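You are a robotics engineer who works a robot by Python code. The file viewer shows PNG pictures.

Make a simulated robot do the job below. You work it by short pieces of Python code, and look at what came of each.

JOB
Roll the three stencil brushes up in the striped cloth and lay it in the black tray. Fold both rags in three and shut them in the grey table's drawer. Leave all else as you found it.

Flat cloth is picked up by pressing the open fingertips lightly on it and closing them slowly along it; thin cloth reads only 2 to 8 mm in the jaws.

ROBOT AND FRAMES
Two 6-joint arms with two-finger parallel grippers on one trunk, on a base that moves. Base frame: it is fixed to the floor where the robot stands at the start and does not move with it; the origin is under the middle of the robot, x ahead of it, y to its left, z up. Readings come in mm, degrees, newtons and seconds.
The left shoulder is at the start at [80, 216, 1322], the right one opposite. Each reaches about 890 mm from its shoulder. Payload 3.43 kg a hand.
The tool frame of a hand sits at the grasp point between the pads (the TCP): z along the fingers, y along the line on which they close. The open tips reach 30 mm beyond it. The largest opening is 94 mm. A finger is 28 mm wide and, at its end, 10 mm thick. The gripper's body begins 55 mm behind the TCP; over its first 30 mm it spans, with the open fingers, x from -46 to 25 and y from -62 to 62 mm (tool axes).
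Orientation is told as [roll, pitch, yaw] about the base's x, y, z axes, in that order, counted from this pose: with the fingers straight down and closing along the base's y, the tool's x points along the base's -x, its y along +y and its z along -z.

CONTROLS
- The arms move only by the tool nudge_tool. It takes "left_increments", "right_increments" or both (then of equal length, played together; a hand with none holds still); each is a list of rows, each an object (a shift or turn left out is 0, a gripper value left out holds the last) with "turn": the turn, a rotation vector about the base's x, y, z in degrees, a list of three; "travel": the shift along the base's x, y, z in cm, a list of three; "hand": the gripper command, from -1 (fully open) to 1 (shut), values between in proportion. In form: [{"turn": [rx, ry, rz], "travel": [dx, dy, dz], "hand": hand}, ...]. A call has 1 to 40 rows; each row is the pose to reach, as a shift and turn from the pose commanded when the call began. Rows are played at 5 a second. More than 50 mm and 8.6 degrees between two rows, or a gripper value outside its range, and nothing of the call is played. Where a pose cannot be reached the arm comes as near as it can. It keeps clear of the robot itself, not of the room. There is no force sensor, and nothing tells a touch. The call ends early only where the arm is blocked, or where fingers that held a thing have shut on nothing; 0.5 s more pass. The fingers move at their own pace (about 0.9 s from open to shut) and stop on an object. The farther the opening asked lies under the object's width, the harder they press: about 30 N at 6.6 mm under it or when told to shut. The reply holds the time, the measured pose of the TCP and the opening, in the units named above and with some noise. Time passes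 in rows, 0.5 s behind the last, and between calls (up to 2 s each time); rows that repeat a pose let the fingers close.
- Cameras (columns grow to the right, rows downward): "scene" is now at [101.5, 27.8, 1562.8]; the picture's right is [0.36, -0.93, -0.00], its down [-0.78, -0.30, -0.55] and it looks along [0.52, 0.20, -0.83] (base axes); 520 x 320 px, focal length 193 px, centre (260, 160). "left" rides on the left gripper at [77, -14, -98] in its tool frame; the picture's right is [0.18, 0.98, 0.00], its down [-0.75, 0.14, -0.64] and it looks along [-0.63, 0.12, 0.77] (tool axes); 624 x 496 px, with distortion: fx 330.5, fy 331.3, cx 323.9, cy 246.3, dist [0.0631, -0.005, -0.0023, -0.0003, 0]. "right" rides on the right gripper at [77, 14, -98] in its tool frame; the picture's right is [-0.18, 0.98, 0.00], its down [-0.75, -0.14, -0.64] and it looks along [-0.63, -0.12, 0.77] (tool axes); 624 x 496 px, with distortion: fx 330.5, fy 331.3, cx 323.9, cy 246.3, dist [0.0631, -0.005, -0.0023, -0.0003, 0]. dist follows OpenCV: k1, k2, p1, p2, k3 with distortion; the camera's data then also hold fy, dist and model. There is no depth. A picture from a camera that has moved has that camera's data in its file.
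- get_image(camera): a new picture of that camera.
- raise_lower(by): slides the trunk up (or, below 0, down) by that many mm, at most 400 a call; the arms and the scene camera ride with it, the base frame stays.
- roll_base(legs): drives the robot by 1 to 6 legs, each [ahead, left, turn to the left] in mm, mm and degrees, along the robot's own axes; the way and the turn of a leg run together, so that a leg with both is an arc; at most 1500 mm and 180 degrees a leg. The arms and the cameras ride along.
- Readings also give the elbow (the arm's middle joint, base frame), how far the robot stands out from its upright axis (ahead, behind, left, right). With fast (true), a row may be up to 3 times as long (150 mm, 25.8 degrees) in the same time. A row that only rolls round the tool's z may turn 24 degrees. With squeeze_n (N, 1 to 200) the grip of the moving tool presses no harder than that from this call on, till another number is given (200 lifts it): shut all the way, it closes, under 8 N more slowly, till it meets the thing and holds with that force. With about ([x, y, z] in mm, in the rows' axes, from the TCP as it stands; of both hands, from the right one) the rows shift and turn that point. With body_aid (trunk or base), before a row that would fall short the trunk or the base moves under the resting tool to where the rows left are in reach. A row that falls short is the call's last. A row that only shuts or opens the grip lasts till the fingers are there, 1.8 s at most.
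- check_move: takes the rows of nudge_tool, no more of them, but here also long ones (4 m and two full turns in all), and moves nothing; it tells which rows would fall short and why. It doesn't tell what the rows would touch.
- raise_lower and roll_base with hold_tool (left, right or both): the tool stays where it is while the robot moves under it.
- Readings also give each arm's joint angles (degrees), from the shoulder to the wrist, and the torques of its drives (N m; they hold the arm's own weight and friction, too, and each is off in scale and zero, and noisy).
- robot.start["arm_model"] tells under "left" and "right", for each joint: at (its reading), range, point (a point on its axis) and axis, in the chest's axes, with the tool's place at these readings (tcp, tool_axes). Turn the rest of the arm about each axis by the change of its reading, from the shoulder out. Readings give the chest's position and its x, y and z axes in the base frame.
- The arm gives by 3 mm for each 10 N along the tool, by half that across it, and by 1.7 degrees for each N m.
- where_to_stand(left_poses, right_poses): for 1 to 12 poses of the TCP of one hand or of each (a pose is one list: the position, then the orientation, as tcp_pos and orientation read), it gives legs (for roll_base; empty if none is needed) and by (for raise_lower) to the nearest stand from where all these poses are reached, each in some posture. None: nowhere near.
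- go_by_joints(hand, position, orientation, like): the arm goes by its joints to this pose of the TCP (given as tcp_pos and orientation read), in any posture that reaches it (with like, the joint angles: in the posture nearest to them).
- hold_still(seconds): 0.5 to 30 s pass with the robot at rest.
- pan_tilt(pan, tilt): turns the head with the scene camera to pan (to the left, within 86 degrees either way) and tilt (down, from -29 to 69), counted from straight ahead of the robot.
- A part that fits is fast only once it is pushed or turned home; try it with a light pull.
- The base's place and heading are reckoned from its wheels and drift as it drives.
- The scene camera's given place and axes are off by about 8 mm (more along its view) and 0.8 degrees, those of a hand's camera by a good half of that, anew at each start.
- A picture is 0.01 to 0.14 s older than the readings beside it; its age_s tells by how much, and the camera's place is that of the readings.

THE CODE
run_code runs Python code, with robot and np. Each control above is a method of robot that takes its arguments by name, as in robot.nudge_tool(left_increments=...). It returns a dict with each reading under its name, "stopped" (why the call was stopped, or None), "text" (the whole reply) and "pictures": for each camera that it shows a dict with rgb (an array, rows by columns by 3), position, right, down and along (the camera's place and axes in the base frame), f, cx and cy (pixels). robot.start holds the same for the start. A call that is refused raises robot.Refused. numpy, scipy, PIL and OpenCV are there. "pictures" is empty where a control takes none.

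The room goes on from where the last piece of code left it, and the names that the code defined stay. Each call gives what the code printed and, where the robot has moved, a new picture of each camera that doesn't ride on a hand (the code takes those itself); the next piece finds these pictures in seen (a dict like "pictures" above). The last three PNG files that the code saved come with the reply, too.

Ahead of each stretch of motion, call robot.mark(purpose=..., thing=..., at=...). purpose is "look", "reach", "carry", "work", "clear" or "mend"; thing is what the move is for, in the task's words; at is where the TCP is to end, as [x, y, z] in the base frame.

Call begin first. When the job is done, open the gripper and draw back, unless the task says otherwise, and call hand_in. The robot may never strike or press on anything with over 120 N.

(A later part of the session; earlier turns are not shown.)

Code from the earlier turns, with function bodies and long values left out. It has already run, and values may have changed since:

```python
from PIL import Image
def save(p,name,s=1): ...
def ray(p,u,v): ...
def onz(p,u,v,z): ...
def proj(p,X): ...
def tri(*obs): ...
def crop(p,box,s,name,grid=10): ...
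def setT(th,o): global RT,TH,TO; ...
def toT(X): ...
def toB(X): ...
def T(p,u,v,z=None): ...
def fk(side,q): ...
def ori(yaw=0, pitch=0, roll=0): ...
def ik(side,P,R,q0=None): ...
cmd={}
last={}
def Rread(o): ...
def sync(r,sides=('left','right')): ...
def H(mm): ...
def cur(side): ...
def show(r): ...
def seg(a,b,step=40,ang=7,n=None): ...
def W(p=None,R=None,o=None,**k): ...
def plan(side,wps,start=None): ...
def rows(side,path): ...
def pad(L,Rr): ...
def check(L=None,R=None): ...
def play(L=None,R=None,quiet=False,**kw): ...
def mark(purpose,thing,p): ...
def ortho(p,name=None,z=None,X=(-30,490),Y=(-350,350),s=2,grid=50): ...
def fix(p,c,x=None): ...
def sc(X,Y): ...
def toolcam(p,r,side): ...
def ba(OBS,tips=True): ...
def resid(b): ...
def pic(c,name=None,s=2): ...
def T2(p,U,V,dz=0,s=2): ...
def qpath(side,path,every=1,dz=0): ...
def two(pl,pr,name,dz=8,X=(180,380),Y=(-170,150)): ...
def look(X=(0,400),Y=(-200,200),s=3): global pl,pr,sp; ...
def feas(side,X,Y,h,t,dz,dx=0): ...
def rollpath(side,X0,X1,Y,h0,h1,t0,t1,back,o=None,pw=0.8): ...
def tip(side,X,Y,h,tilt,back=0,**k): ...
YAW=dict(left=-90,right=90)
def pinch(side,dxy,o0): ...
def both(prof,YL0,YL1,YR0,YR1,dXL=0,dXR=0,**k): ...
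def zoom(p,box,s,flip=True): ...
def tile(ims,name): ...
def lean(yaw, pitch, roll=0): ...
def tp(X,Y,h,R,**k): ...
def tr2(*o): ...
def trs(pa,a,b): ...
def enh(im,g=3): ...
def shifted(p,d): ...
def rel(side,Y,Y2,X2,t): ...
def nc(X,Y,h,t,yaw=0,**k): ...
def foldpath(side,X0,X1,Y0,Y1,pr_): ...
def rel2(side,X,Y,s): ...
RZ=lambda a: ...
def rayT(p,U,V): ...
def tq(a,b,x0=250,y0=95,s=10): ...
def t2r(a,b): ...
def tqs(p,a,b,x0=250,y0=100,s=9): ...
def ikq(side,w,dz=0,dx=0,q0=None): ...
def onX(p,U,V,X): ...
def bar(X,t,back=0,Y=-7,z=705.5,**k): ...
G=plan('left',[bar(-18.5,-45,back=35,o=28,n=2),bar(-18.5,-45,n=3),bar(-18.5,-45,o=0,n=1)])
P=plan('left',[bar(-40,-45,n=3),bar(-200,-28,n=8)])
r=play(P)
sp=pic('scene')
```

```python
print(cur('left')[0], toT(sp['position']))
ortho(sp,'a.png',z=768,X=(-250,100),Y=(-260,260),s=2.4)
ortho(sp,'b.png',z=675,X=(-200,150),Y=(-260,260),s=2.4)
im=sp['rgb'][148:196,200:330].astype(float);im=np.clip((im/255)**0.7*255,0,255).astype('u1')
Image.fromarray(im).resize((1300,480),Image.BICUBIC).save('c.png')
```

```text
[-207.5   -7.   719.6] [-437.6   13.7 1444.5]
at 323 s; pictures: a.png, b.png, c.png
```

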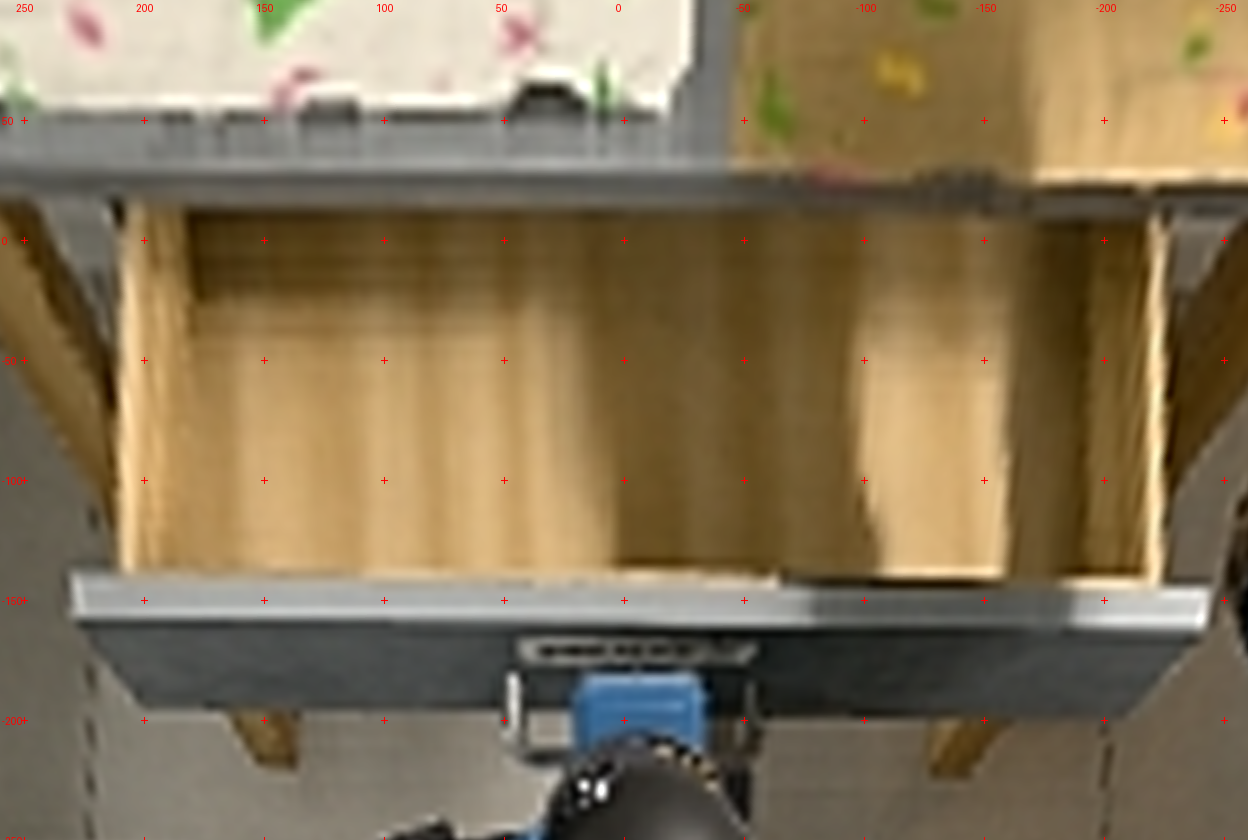

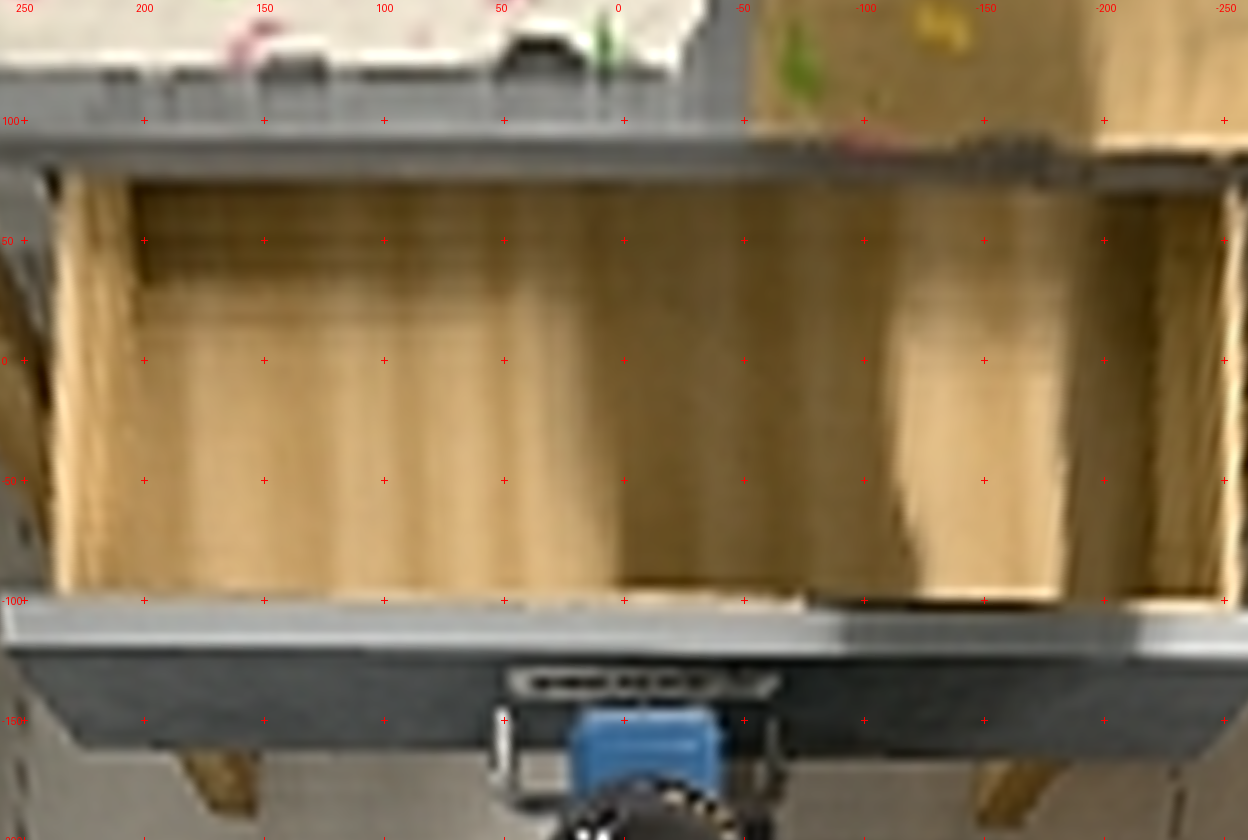

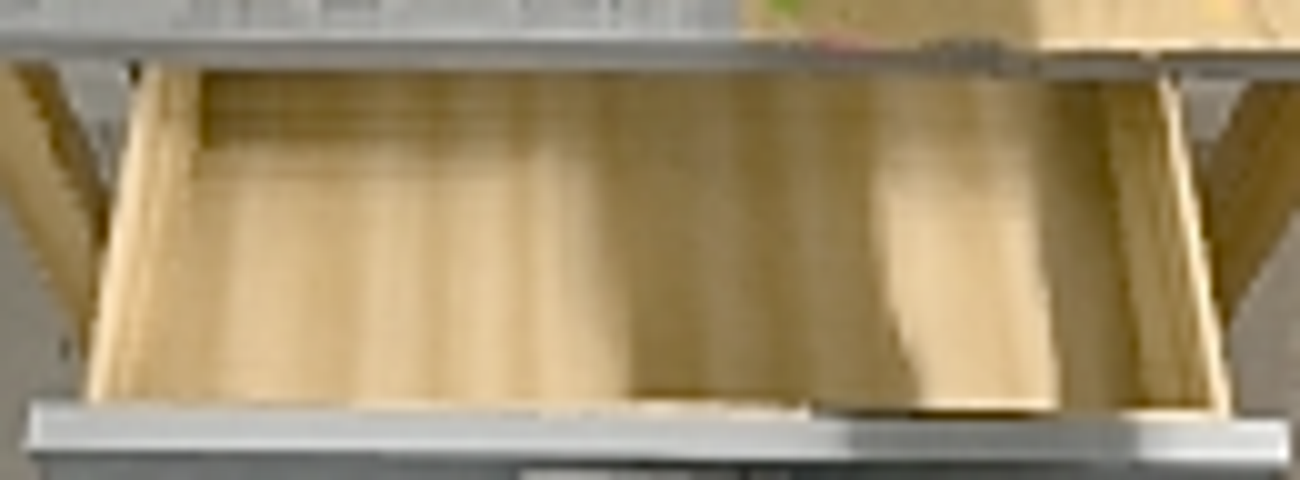

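```python
mark('work','drawer',bar(-300,-20)['p'])
for X,t in ((-220,-26),(-240,-24),(-260,-22),(-280,-21),(-300,-20)):
    P=plan('left',[bar(X,t,n=2)])
    r=play(P,quiet=True)
    lag=toT(r['left_tcp_pos'])-cur('left')[0]
    print(X,lag,r['left_opening'],r['left_joint torques'],r['stopped'])
    if lag[0]>5.5 or r['stopped'] or abs(r['left_opening']-9.7)>2: break
show(r)
pl=pic('left','a.png');sp=pic('scene')
ortho(sp,'b.png',z=768,X=(-350,100),Y=(-260,260),s=2)
Image.fromarray(sp['rgb'][100:260,160:370]).resize((1260,960),Image.BICUBIC).save('c.png')
```

```text
-220 [3.3 1.7 0.5] 9.7 [-3.39, 2.39, -0.33, 6.38, 2.26, -0.58, -0.14] None
-240 [3.  1.8 0.7] 9.7 [-3.78, 1.63, 0.02, 6.68, 2.33, -0.61, -0.08] None
-260 [10.3  1.9  0.7] 9.7 [-3.78, 1.48, -0.14, 6.9, 2.22, -0.58, -0.07] None
l [-255.7   -5.1  721. ] rpy [ 23.6  -0.2 -89.8] open 9.7 q [-62, -13, 0, 122, -21, -97, -33]
r [ 113.4 -279.2  898.2] rpy [-14.2   0.2  89.9] open 39.7 q [8, 38, 0, 89, 2, -112, -97]
t 325.2 chest [-541.5   12.6 1202. ] stopped None
at 325 s; pictures: scene, a.png, b.png, c.png
```

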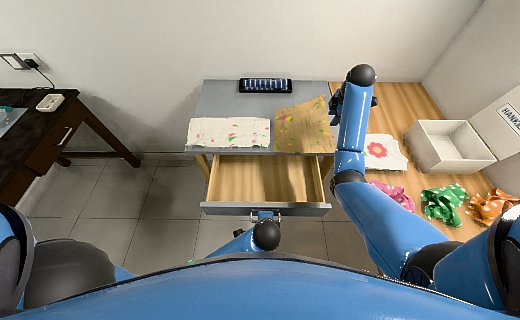

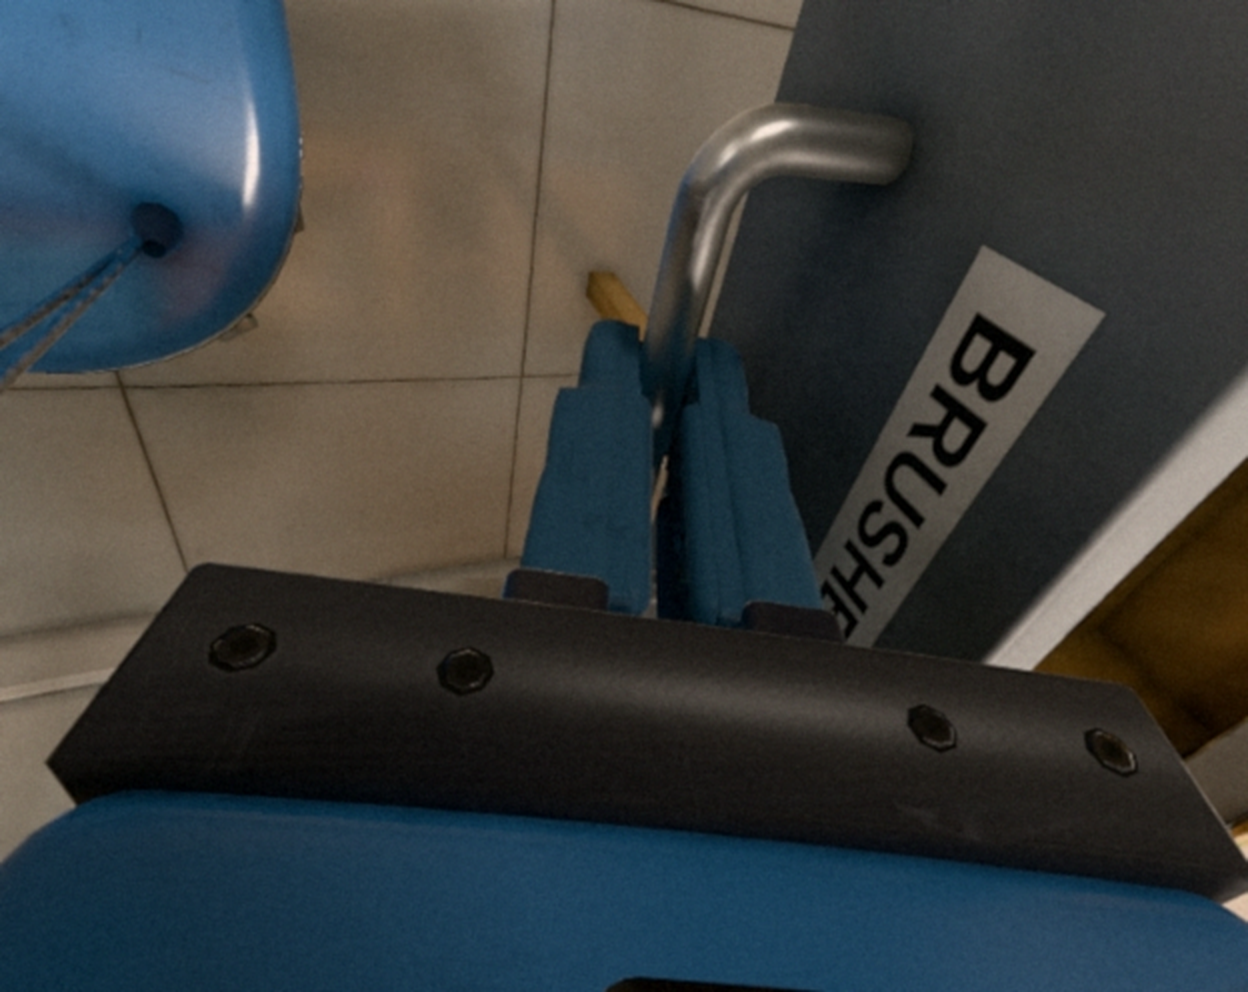

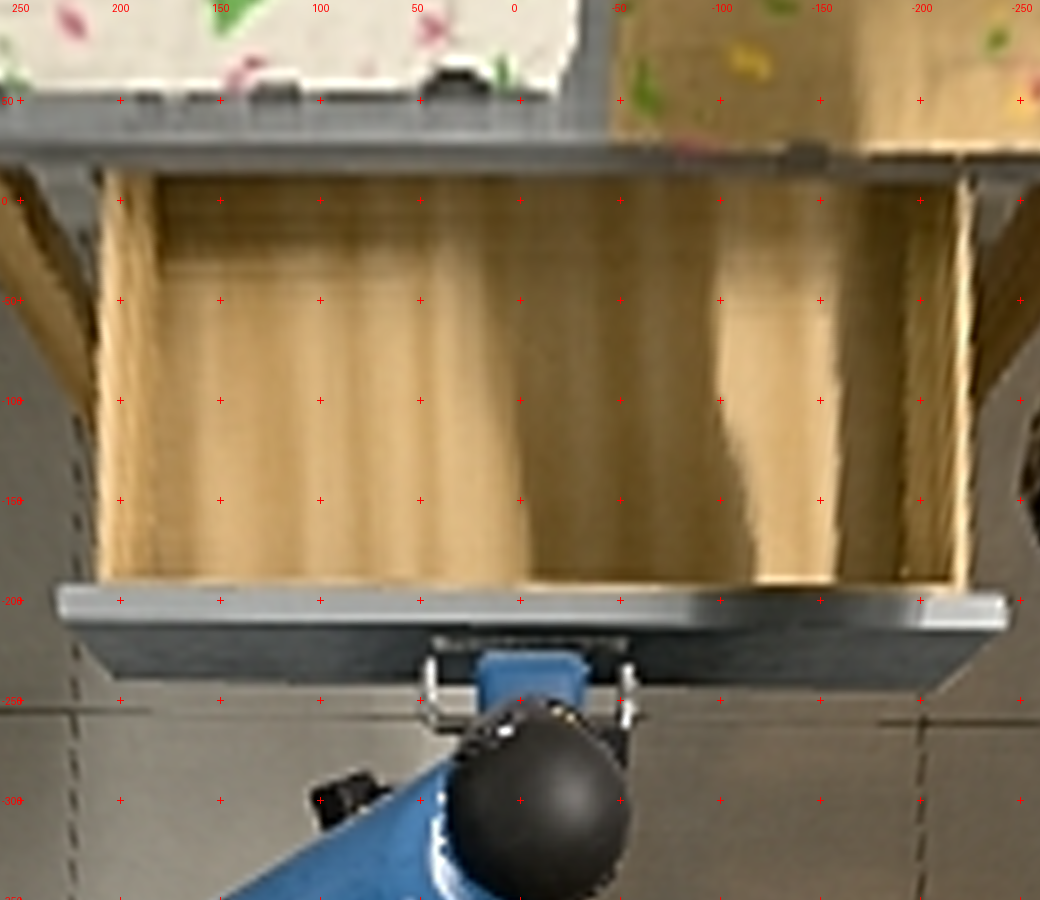

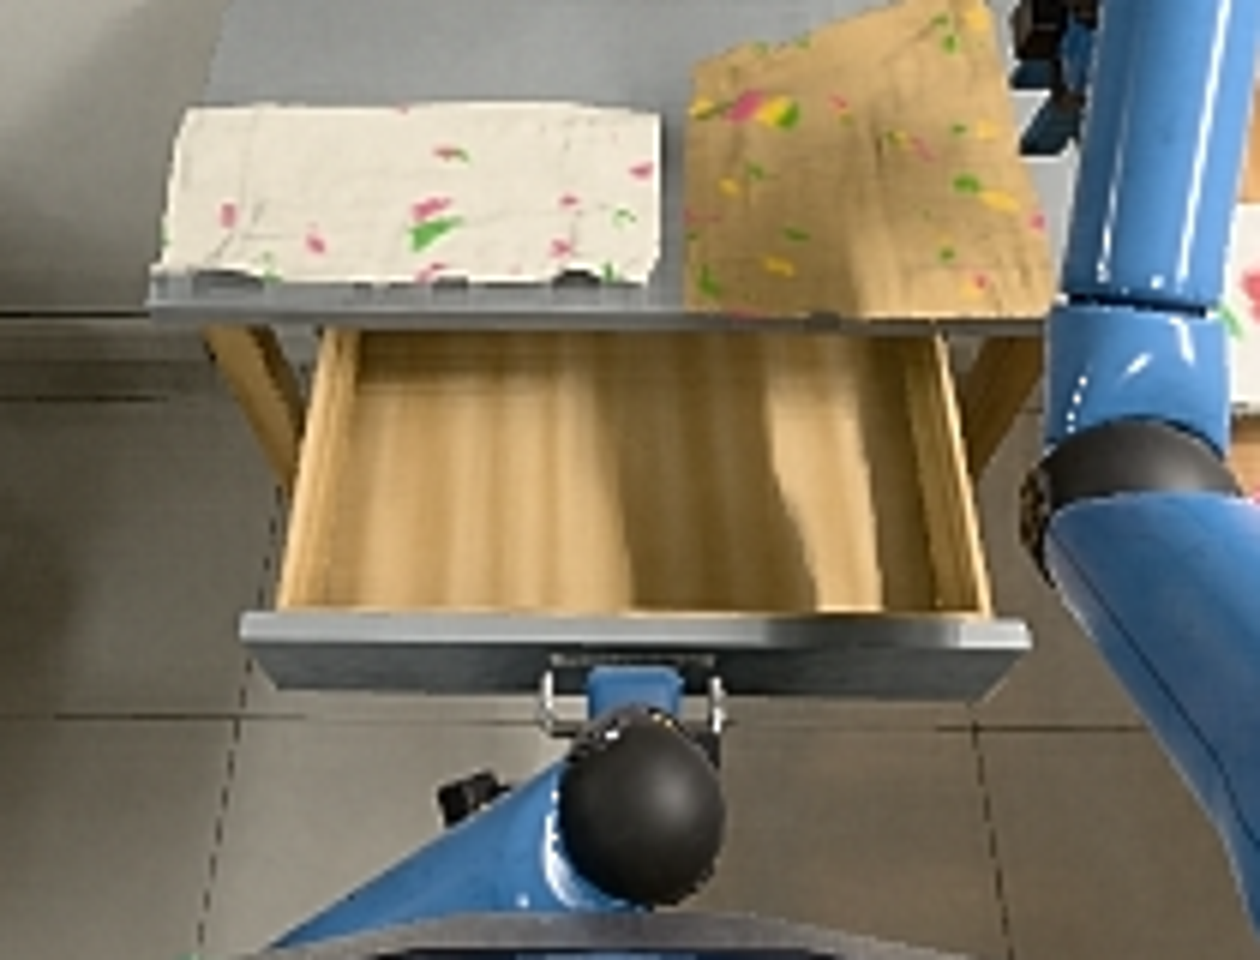

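```python
print(r['text'][-900:])
def bar2(X,t,roll,back=0,Y=-5,z=705.5,**k):
    R=ori(-90,t,roll);return W(np.array([X,Y,z])-R[:,2]*(16+back),R,**k)
for t in (-22,-15,-10,-5):
    for X in (-280,-300):
        print(X,t,end=' ');rr=check(plan('left',[bar(-255,t,n=2),bar(X,t,n=2)]))
```

```text
-62.1, -13.3, 0.0, 122.3, -20.9, -96.7, -32.6]
left_joint torques: [-3.78, 1.48, -0.14, 6.9, 2.22, -0.58, -0.07]
left_elbow: [187.0, 58.0, 841.0]
left hand out of reach, approached as far as the arm can: row 2 (row 2: the arm would meet the robot's body; short by 7.0 mm and 1.0 degrees)
right_tcp_pos: [954.1, -213.7, 898.2]
right_orientation: [-14.2, 0.2, 112.9]
right_opening: 39.7
right_joint angles: [8.5, 37.9, 0.0, 88.6, 2.0, -112.3, -97.2]
right_joint torques: [-1.34, 19.93, 0.2, 7.04, 0.1, 0.34, 0.15]
right_elbow: [638.0, -304.0, 939.0]
left joints allow a turn about the tool's z of: [130.0, -200.0]
trunk travel left (down, up): [-533.0, 307.0]
robot x, y, heading: [235.3, -199.5, 23.3]
stands out: [690.0, 400.0, 370.0, 400.0]
chest position: [237.2, -201.0, 1202.0]
chest axes: [[0.9185, 0.3954, -0.0013], [-0.3954, 0.9185, -0.0003], [0.001, 0.0008, 1.0]]
head pan, tilt: [-0.1, 57.9]
-280 -22 left hand would fall short: row 3, 4 (row 3: the arm would meet the robot's body; short by 7.0 mm and 0.0 degrees; no clear posture reaches the last pose from here; it does with the base -100.0 mm ahead and 0.0 to the left; it does with the tool turned by [-6.0, 14.0, 0.0] degrees about the base axes; with body_aid the robot looks for a place from which the rows are in reach)
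-300 -22 left hand would fall short: row 3, 4 (row 3: the arm would meet the robot's body; short by 17.0 mm and 0.0 degrees; no clear posture reaches the last pose from here; it does with the base -100.0 mm ahead and 0.0 to the left; it does with the tool turned by [-6.0, 14.0, 0.0] degrees about the base axes; with body_aid the robot looks for a place from which the rows are in reach)
-280 -15 every row is in reach
-300 -15 left hand would fall short: row 4 (row 4: the arm would meet the robot's body; short by 14.0 mm and 0.0 degrees; no clear posture reaches the last pose from here; it does with the base -100.0 mm ahead and 0.0 to the left; it does with the tool turned by [-6.0, 14.0, 0.0] degrees about the base axes; with body_aid the robot looks for a place from which the rows are in reach)
-280 -10 every row is in reach
-300 -10 every row is in reach
-280 -5 every row is in reach
-300 -5 every row is in reach
at 325 s; pictures: scene
```

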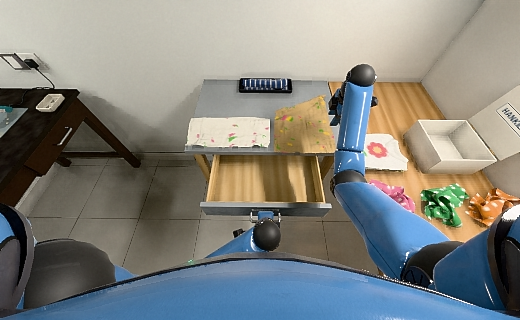

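```python
w=bar(-253,-23);cmd['left']=[toB(w['p']),RT@w['R']]
mark('work','drawer',bar(-300,-10)['p'])
for X,t in ((-270,-16),(-286,-12),(-302,-9)):
    P=plan('left',[bar(X,t,n=2)])
    r=play(P,quiet=True)
    lag=toT(r['left_tcp_pos'])-cur('left')[0]
    print(X,lag,r['left_opening'],r['left_joint torques'],r['stopped'],'short' in r['text'])
    if lag[0]>5.5 or r['stopped'] or abs(r['left_opening']-9.7)>2: break
show(r)
pl=pic('left','a.png');sp=pic('scene')
ortho(sp,'b.png',z=768,X=(-350,100),Y=(-260,260),s=2)
```

```text
-270 [3.6 2.  1.3] 9.7 [-3.11, 1.91, -0.42, 6.33, 2.38, -0.71, -0.11] None False
-286 [3.  2.1 1.5] 9.7 [-3.17, 2.41, -0.04, 5.25, 2.34, -0.39, -0.19] None False
-302 [3.7 2.1 1.8] 9.7 [-3.06, 1.68, -0.24, 5.94, 2.63, -0.5, -0.16] None False
l [-300.8   -4.9  723.1] rpy [  9.6  -0.1 -89.7] open 9.7 q [-62, -12, 0, 124, -9, -107, -31]
r [ 113.1 -279.1  898.4] rpy [-14.2   0.2  89.9] open 39.7 q [8, 38, 0, 89, 2, -112, -97]
t 327.6 chest [-541.9   12.8 1202. ] stopped None
at 328 s; pictures: scene, a.png, b.png
```

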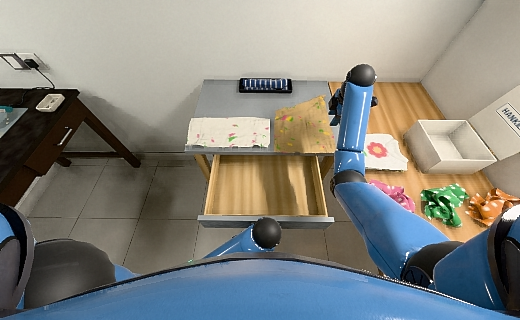

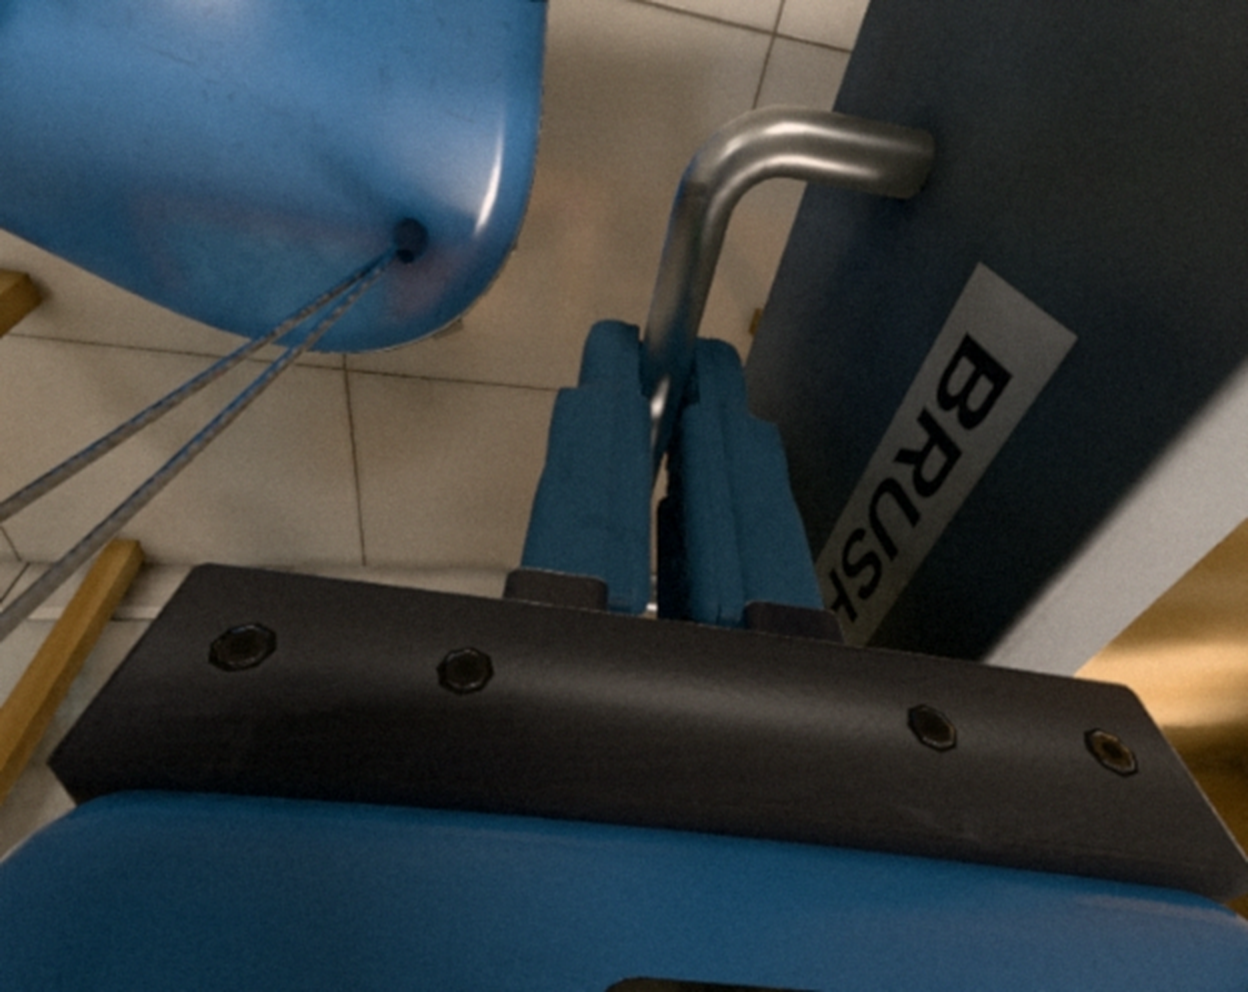

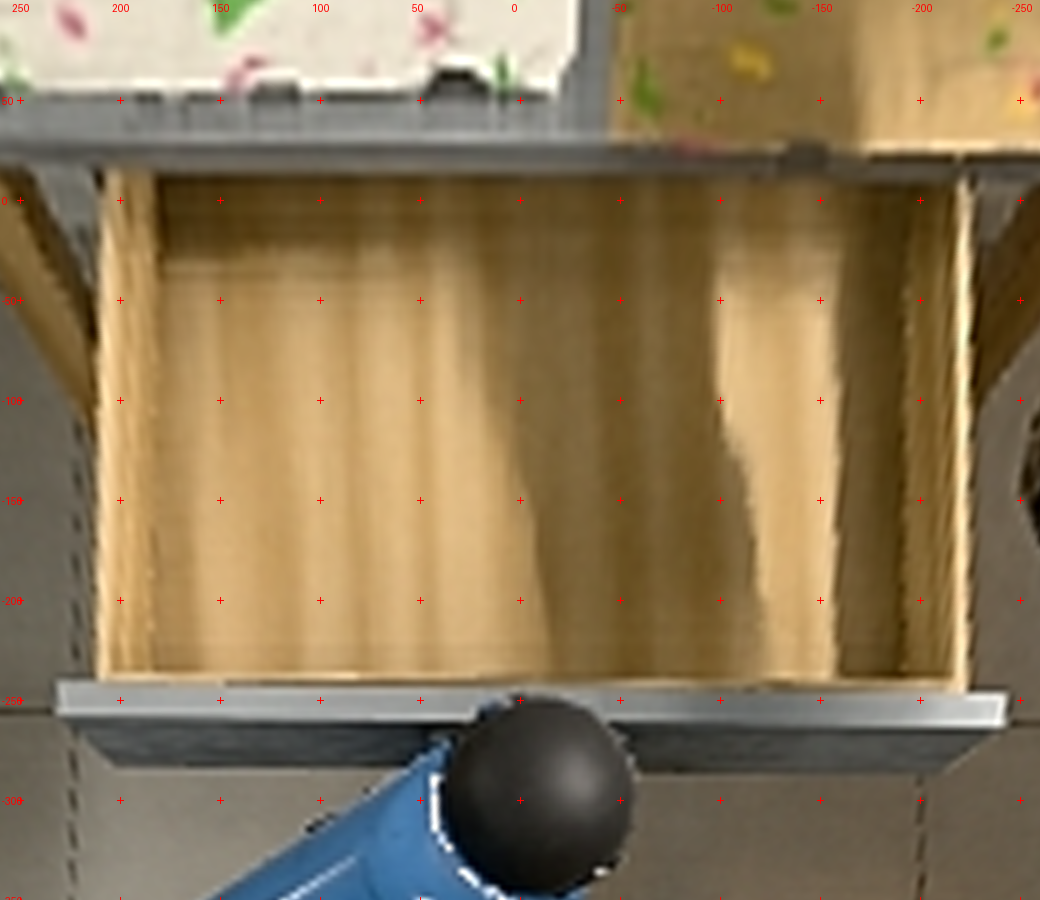

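```python
ch=toT(last['chest position'])
QL=[-40,20,0,90,-15,-90,-55];QR=[20,20,0,100,15,-90,-105]
for dz in (0,50):
    for X,h,t in ((111,0,0),(111,25,-4),(105,60,-12)): print(dz,X,h,t,ikq('left',tip('left',X,-68,h,t),dz,0,QL),ikq('right',tip('right',X,-277,h,t),dz,0,QR))
for dz in (130,200):
    for X,h,t in ((-60,130,-25),(-150,125,-20),(-150,125,-35),(-190,120,-20),(-190,120,-35),(-130,85,-25),(-15,-20,-30),(-70,-60,-25),(-125,-118,-25)):
        print(dz,X,h,t,ikq('left',tip('left',X,97,h,t),dz,0,QL),ikq('right',tip('right',X,-112,h,t),dz,0,QR))
L=plan('left',[bar(-299,-9,o=27,n=2),bar(-299,-9,back=45,n=2),tip('left',-295,0,-5,-10,n=2,soft=1),tip('left',-190,20,25,-18,n=3,o=34)])
r=check(L)
```

```text
0 111 0 0 ([-27, 57, 0, 39, 0, -96, -63], np.float64(0.0)) ([7, 42, 0, 69, 0, -111, -97], np.float64(0.0))
0 111 25 -4 ([-28, 54, 0, 51, -2, -101, -62], np.float64(0.0)) ([8, 40, 0, 77, 1, -113, -97], np.float64(0.0))
0 105 60 -12 ([-30, 48, 0, 67, -6, -105, -62], np.float64(0.0)) ([8, 36, 0, 90, 2, -114, -97], np.float64(0.0))
50 111 0 0 ([-27, 60, 0, 24, 0, -84, -63], np.float64(0.0)) ([7, 40, 0, 64, 0, -103, -97], np.float64(0.0))
50 111 25 -4 ([-28, 53, 0, 43, -2, -93, -62], np.float64(0.0)) ([8, 38, 0, 72, 1, -106, -97], np.float64(0.0))
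50 105 60 -12 ([-30, 45, 0, 63, -6, -98, -62], np.float64(0.0)) ([8, 33, 0, 86, 2, -107, -97], np.float64(0.0))
130 -60 130 -25 ([-23, 4, 0, 125, -10, -105, -71], np.float64(0.0)) ([-17, 2, 0, 128, -7, -105, -77], np.float64(0.0))
130 -150 125 -20 ([-30, -6, 0, 136, -11, -113, -66], np.float64(0.0)) ([-21, -9, 0, 139, -8, -111, -73], np.float64(0.0))
130 -150 125 -35 ([-37, -16, 0, 139, -20, -94, -60], np.float64(0.0)) ([-27, -20, 0, 142, -15, -90, -67], np.float64(0.0))
130 -190 120 -20 ([-34, -12, 0, 141, -12, -112, -62], np.float64(0.0)) ([-25, -15, 0, 144, -9, -110, -69], np.float64(0.0))
130 -190 120 -35 ([-44, -22, 0, 143, -23, -94, -53], np.float64(0.0)) ([-33, -27, 0, 146, -18, -88, -61], np.float64(0.0))
130 -130 85 -25 ([-29, -10, 0, 130, -12, -98, -65], np.float64(0.0)) ([-21, -13, 0, 133, -9, -97, -72], np.float64(0.0))
130 -15 -20 -30 ([-22, 0, 0, 99, -11, -71, -67], np.float64(0.0)) ([-15, -2, 0, 102, -8, -70, -74], np.float64(0.0))
130 -70 -60 -25 ([-24, -6, 0, 100, -11, -71, -64], np.float64(0.0)) ([-17, -8, 0, 102, -8, -70, -72], np.float64(0.0))
130 -125 -118 -25 ([-29, -12, 0, 95, -13, -62, -57], np.float64(0.0)) ([-21, -15, 0, 97, -10, -60, -66], np.float64(0.0))
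200 -60 130 -25 ([-23, -1, 0, 117, -10, -92, -69], np.float64(0.0)) ([-17, -4, 0, 119, -7, -92, -75], np.float64(0.0))
200 -150 125 -20 ([-30, -11, 0, 127, -10, -98, -63], np.float64(0.0)) ([-21, -14, 0, 130, -7, -97, -71], np.float64(0.0))
200 -150 125 -35 ([-37, -20, 0, 129, -20, -80, -55], np.float64(0.0)) ([-27, -24, 0, 132, -16, -76, -63], np.float64(0.0))
200 -190 120 -20 ([-34, -17, 0, 131, -11, -97, -59], np.float64(0.0)) ([-25, -21, 0, 134, -8, -95, -67], np.float64(0.0))
200 -190 120 -35 ([-44, -26, 0, 132, -24, -80, -48], np.float64(0.0)) ([-33, -31, 0, 135, -19, -75, -56], np.float64(0.0))
200 -130 85 -25 ([-29, -13, 0, 120, -12, -85, -62], np.float64(0.0)) ([-21, -16, 0, 123, -9, -83, -69], np.float64(0.0))
200 -15 -20 -30 ([-22, 0, 0, 86, -12, -59, -64], np.float64(0.0)) ([-15, -2, 0, 88, -9, -58, -72], np.float64(0.0))
200 -70 -60 -25 ([-24, -4, 0, 85, -12, -59, -62], np.float64(0.0)) ([-17, -6, 0, 87, -9, -58, -70], np.float64(0.0))
200 -125 -118 -25 ([-29, -8, 0, 78, -16, -49, -53], np.float64(0.0)) ([-21, -11, 0, 81, -12, -47, -63], np.float64(0.0))
left hand would fall short: row 4, 5, 6, 7, 8, 9 (row 4: the arm would meet the robot's body; short by 4.0 mm and 0.0 degrees; the last pose is in reach with the trunk moved by 50.0 mm; with body_aid the robot looks for a place from which the rows are in reach)
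at 328 s; pictures: scene
```

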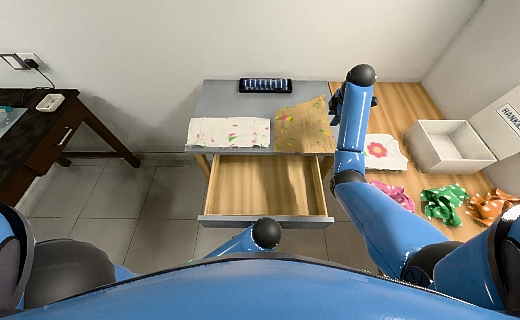

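```python
def tipr(side,X,Y,h,t,roll,**k): return tp(X,Y,h,ori(YAW[side],t,roll),**k)
for roll,dy in ((0,40),(0,80),(-8,40),(-15,50)):
    L=plan('left',[bar(-299,-9,o=27,n=2),bar(-299,-9,back=24,n=1),tipr('left',-303,-7+dy*.6,-50,-9,roll*.6,n=2),tipr('left',-298,-7+dy,-12,-9,roll,n=2,soft=1),tipr('left',-240,dy,10,-12,roll,n=2),tipr('left',-120,10,35,-18,0,n=4,o=34)])
    print(roll,dy,ori(-90,-9,roll)[:,2],end=' ');r=check(L)
```

```text
0 40 [ 0.2  0.  -1. ] left hand would fall short: row 5, 6, 7, 8, 9, 10, 11, 12, 13 (row 5: joint 5 at its end (1 is at the shoulder); short by 17.0 mm and 0.0 degrees; the last pose is in reach with the trunk moved by 50.0 mm; with body_aid the robot looks for a place from which the rows are in reach)
0 80 [ 0.2  0.  -1. ] left hand would fall short: row 5, 6, 7, 8, 9, 10, 11, 12, 13 (row 5: joint 5 at its end (1 is at the shoulder); short by 11.0 mm and 0.0 degrees; the last pose is in reach with the trunk moved by 50.0 mm; with body_aid the robot looks for a place from which the rows are in reach)
-8 40 [ 0.2 -0.1 -1. ] left hand would fall short: row 7, 8, 9, 10, 11, 12, 13 (row 7: joint 5 at its end (1 is at the shoulder); short by 19.0 mm and 1.0 degrees; the last pose is in reach with the trunk moved by 50.0 mm; with body_aid the robot looks for a place from which the rows are in reach)
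-15 50 [ 0.2 -0.3 -1. ] left hand would fall short: row 7, 8, 10, 11, 12, 13 (row 7: joint 3 at its end (1 is at the shoulder); short by 4.0 mm and 1.0 degrees; the last pose is in reach with the trunk moved by 50.0 mm; with body_aid the robot looks for a place from which the rows are in reach)
at 328 s; pictures: scene
```

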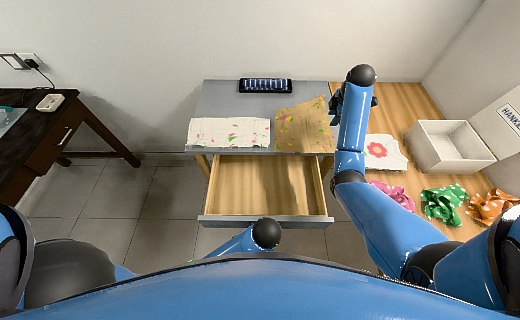

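```python
L=plan('left',[bar(-300,-9,o=23,n=2)])
mark('clear','drawer handle',L[-1][0]+[0,0,55]);r=play(L,quiet=True);print(r['left_opening'])
r=robot.raise_lower(by=55);show(r);sync(r);ch=toT(last['chest position'])
print(cur('left')[0]+30*cur('left')[1][:,2])
L=plan('left',[tipr('left',-298,15,-19,-9,-6,n=2),tipr('left',-235,25,-8,-13,-6,n=2,soft=1),tipr('left',-110,10,25,-18,-2,n=3,o=34)])
r=check(L)
```

```text
22.7
l [-302.4   -5.9  776.2] rpy [  8.8  -0.1 -90. ] open 22.7 q [-61, -12, 0, 124, -8, -107, -32]
r [ 112.9 -279.9  953.1] rpy [-14.2   0.2  89.9] open 39.7 q [8, 38, 0, 88, 2, -112, -97]
t 329.7 chest [-542.6   12.2 1256.6] stopped None
[-297.8   -6.   746.6]
every row is in reach
at 330 s; pictures: scene
```

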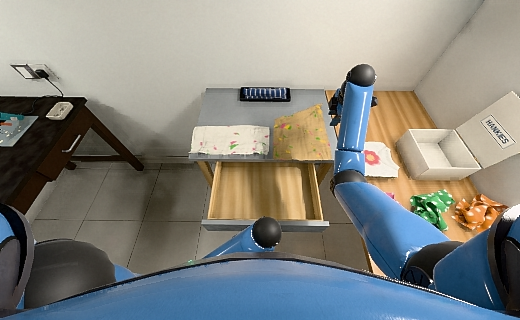

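```python
mark('reach','tan rag',tip('left',111,-68,0,0)['p'])
play(L);plE=pic('left','a.png');spE=pic('scene')
L=plan('left',[tip('left',20,-40,48,-14,o=40,n=4,soft=1),tip('left',108,-68,40,-7,n=3)])
R=plan('right',[tip('right',120,-279,100,-13,n=3),tip('right',112,-277,40,-5,n=4)])
r=check(L,R)
if 'every row' in r['text']:
    play(L,R);pl=pic('left','b.png');pr=pic('right','c.png');sp=pic('scene')
```

```text
l [-120.    10.   853.1] rpy [ 18.   -1.9 -90.1] open 34.0 q [-37, 5, 0, 120, -10, -108, -57]
r [ 112.7 -279.8  953.6] rpy [-14.2   0.2  89.9] open 39.7 q [8, 38, 0, 88, 2, -112, -97]
t 332.2 chest [-542.8   12.2 1256.6] stopped None
every row is in reach
l [104.1 -69.  868.8] rpy [  6.9   0.1 -90. ] open 40.0 q [-29, 50, 0, 51, -3, -94, -62]
r [ 109.1 -276.9  870.7] rpy [-4.7 -0.2 90.2] open 39.7 q [8, 38, 0, 74, 1, -107, -98]
t 334.2 chest [-543.    12.5 1256.6] stopped None
at 334 s; pictures: scene, a.png, b.png, c.png
```

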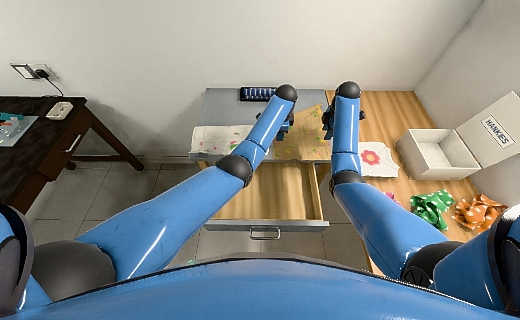

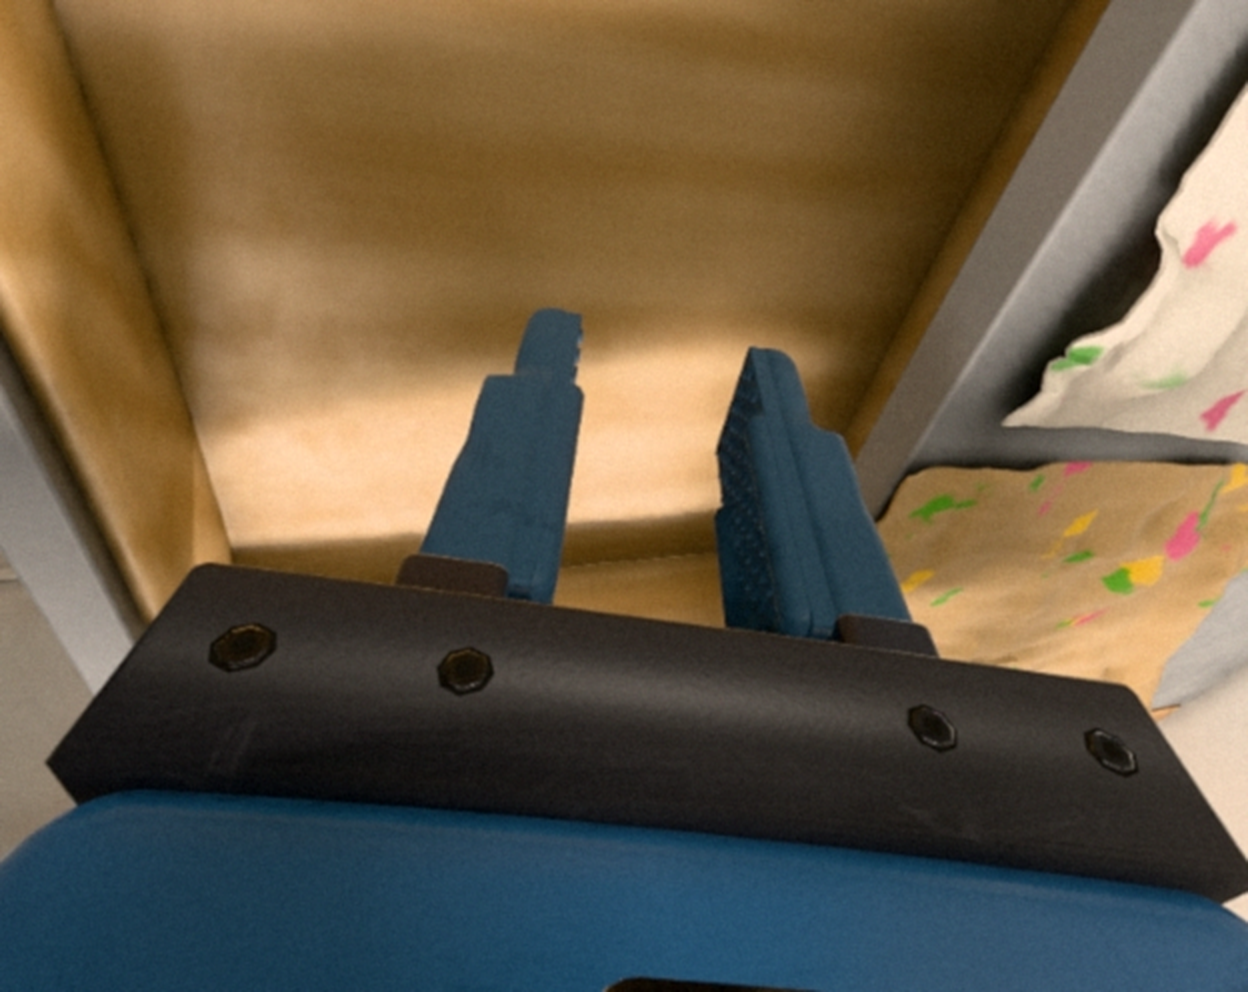

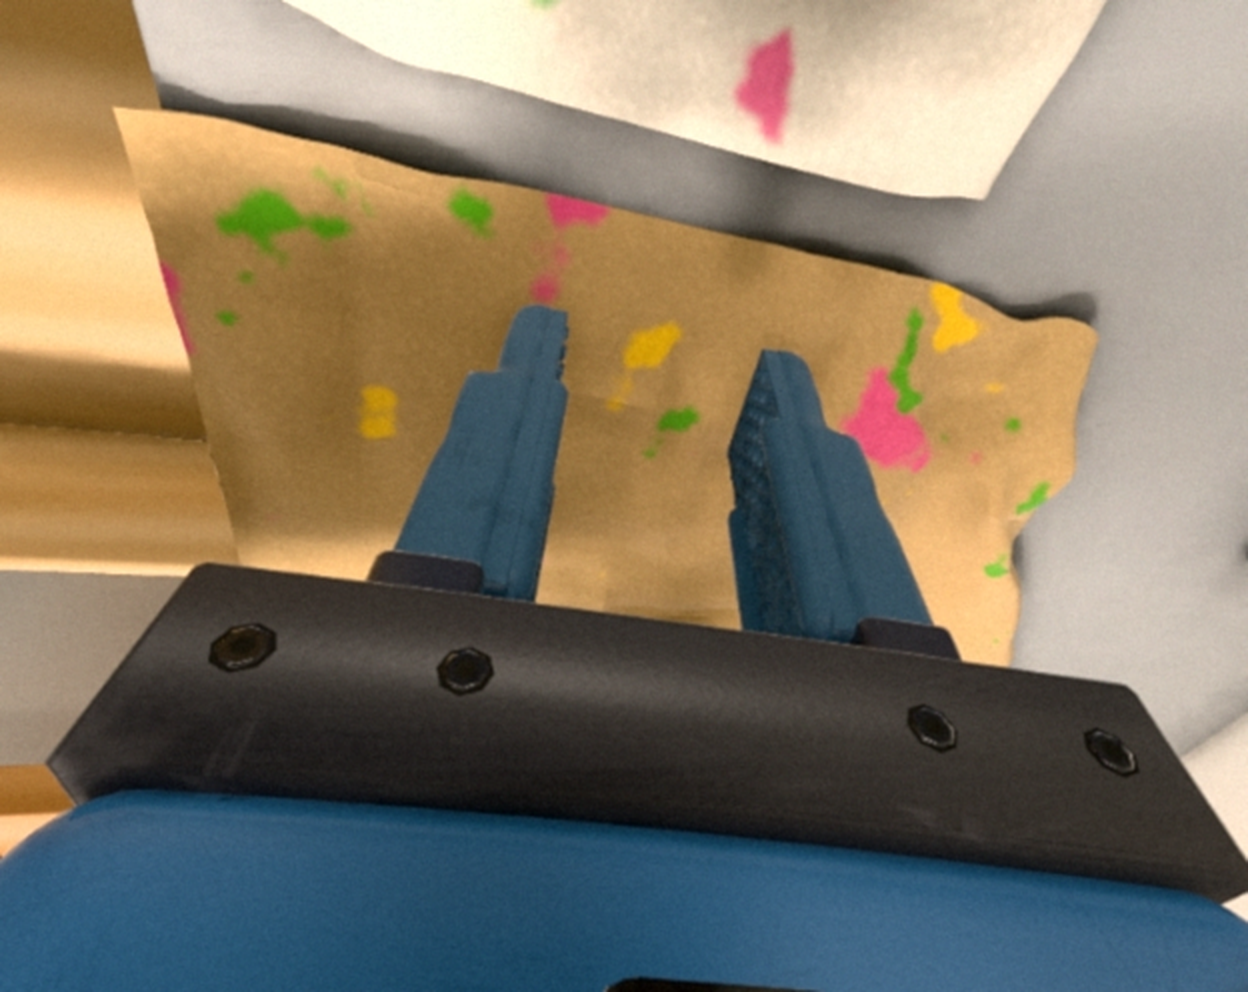

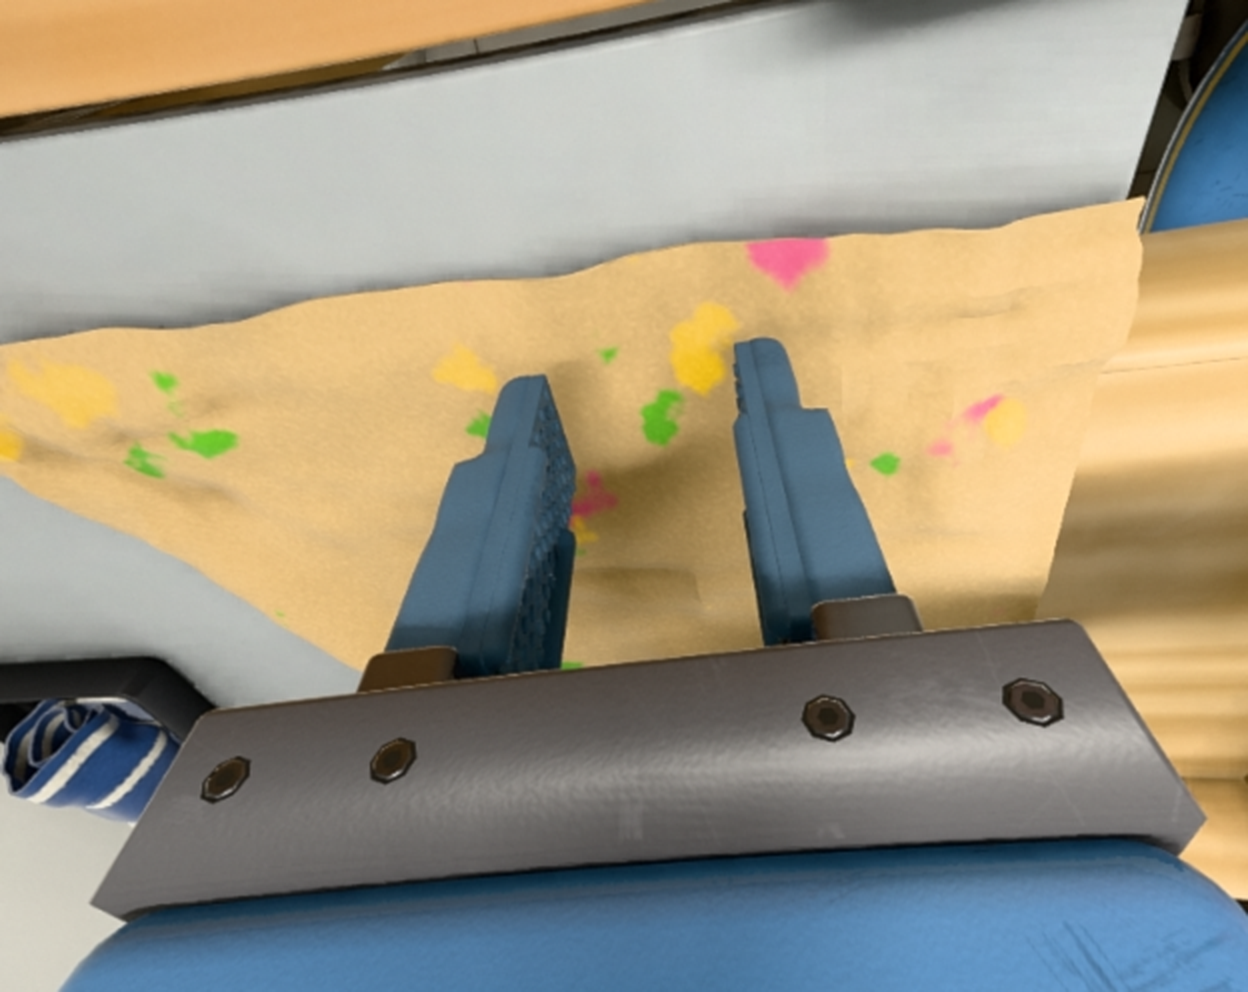

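```python
def rayT(p,U,V): return toT(p['position']),RT.T@ray(p,U/2-.25,V/2-.25)
def lineYZ(obs):  # a line along X: meet the rays in the Y-Z plane
    A=[];b=[]
    for p,U,V in obs:
        c,d=rayT(p,U,V);n=np.array([d[2],-d[1]]);n/=np.linalg.norm(n);A.append(n);b.append(n@c[1:])
    x=np.linalg.lstsq(np.array(A),np.array(b),rcond=None)[0];return x,np.array(A)@x-b
print('right junction',lineYZ([(plE,560,568),(plE,718,552),(pl,5,427),(pl,203,440)]))
for z in (665,675,685):
    dz=z-800
    print(z,'rj',T2(plE,640,560,dz),T2(pl,100,433,dz),'front',T2(plE,55,5,dz),T2(plE,230,548,dz),'back',T2(plE,1075,5,dz),T2(plE,850,450,dz))
for z in (745,755,765):
    dz=z-800
    print(z,'right wall top',T2(pl,100,560,dz),T2(pl,100,573,dz),T2(pr,1170,362,dz),T2(pr,1170,350,dz),'front wall top',T2(plE,5,300,dz),T2(plE,150,610,dz))
print('tan L',[T2(pl,*a,2) for a in ((115,108),(190,350),(237,560),(440,175),(750,240),(940,283),(1095,328))])
print('tan R',[T2(pr,*a,2) for a in ((1143,197),(1130,330),(1040,610),(830,237),(560,275),(320,300))])
```

```text
right junction (array([-219.2,  682.5]), array([-0.1,  0.2, -0.8,  0.8]))
665 rj [ -16.4 -240.4  665. ] [-114.3 -233.2  665. ] front [-242.2   23.7  665. ] [-244.6 -198.9  665. ] back [105.6  79.9 665. ] [ 110.7 -150.2  665. ]
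675 rj [ -21.9 -228.4  675. ] [-107.9 -225.2  675. ] front [-239.4   26.1  675. ] [-241.6 -188.4  675. ] back [ 95.7  80.1 675. ] [ 100.6 -141.5  675. ]
685 rj [ -27.3 -216.3  685. ] [-101.4 -217.2  685. ] front [-236.5   28.4  685. ] [-238.7 -177.9  685. ] back [ 85.8  80.4 685. ] [  90.5 -132.8  685. ]
745 right wall top [ -80.9 -235.3  745. ] [ -83.  -243.2  745. ] [ -51.  -211.6  745. ] [ -49.6 -216.4  745. ] front wall top [-249.1  -21.8  745. ] [-250.3 -144.5  745. ]
755 right wall top [ -73.6 -224.2  755. ] [ -75.6 -231.8  755. ] [ -44.7 -218.4  755. ] [ -43.4 -223.   755. ] front wall top [-244.6  -16.2  755. ] [-245.8 -132.5  755. ]
765 right wall top [ -66.3 -213.2  765. ] [ -68.2 -220.4  765. ] [ -38.5 -225.1  765. ] [ -37.2 -229.5  765. ] front wall top [-240.2  -10.5  765. ] [-241.3 -120.4  765. ]
tan L [array([ -0. , -43.7, 802. ]), array([  0.3, -95.3, 802. ]), array([  -3.1, -169.9,  802. ]), array([ 58.9, -44.4, 802. ]), array([131.4, -47.1, 802. ]), array([185.3, -50.8, 802. ]), array([237.1, -57.5, 802. ])]
tan R [array([   2.4, -293.3,  802. ]), array([  -3.9, -260.9,  802. ]), array([  -3.9, -152.2,  802. ]), array([  67.2, -295.9,  802. ]), array([ 134. , -296.6,  802. ]), array([ 200.4, -298.4,  802. ])]
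at 334 s; pictures: none, as the robot has not moved
```

```python
L=plan('left',[tip('left',111,-66,10,-1,n=2),tip('left',111,-66,-0.5,0,n=2)])
R=plan('right',[tip('right',111,-277,10,-1,n=2),tip('right',111,-277,-1.5,0,n=2)])
r=check(L,R)
if 'every row' in r['text']:
    mark('reach','tan rag',L[-1][0]);play(L,R)
    play(pinch('left',(0,0),40),pinch('right',(0,0),40),squeeze_n=20)
    look(X=(-100,400),Y=(-400,100),s=2)
```

```text
every row is in reach
l [110.5 -66.5 832. ] rpy [  0.    0.1 -90.1] open 39.7 q [-28, 62, 0, 19, 0, -81, -63]
r [ 110.8 -276.7  831.5] rpy [-0.1 -0.2 90.1] open 39.7 q [8, 40, 0, 63, 0, -103, -98]
t 335.4 chest [-543.7   12.6 1256.8] stopped None
l [110.6 -67.  832. ] rpy [  0.4   0.  -90.1] open 2.7 q [-28, 61, 0, 21, 0, -82, -63]
r [ 110.7 -276.6  831.5] rpy [ 0.1 -0.2 90. ] open 2.2 q [8, 40, 0, 63, 0, -103, -97]
t 344.5 chest [-543.7   12.5 1256.6] stopped None
at 345 s; pictures: scene, a.png, b.png, c.png
```

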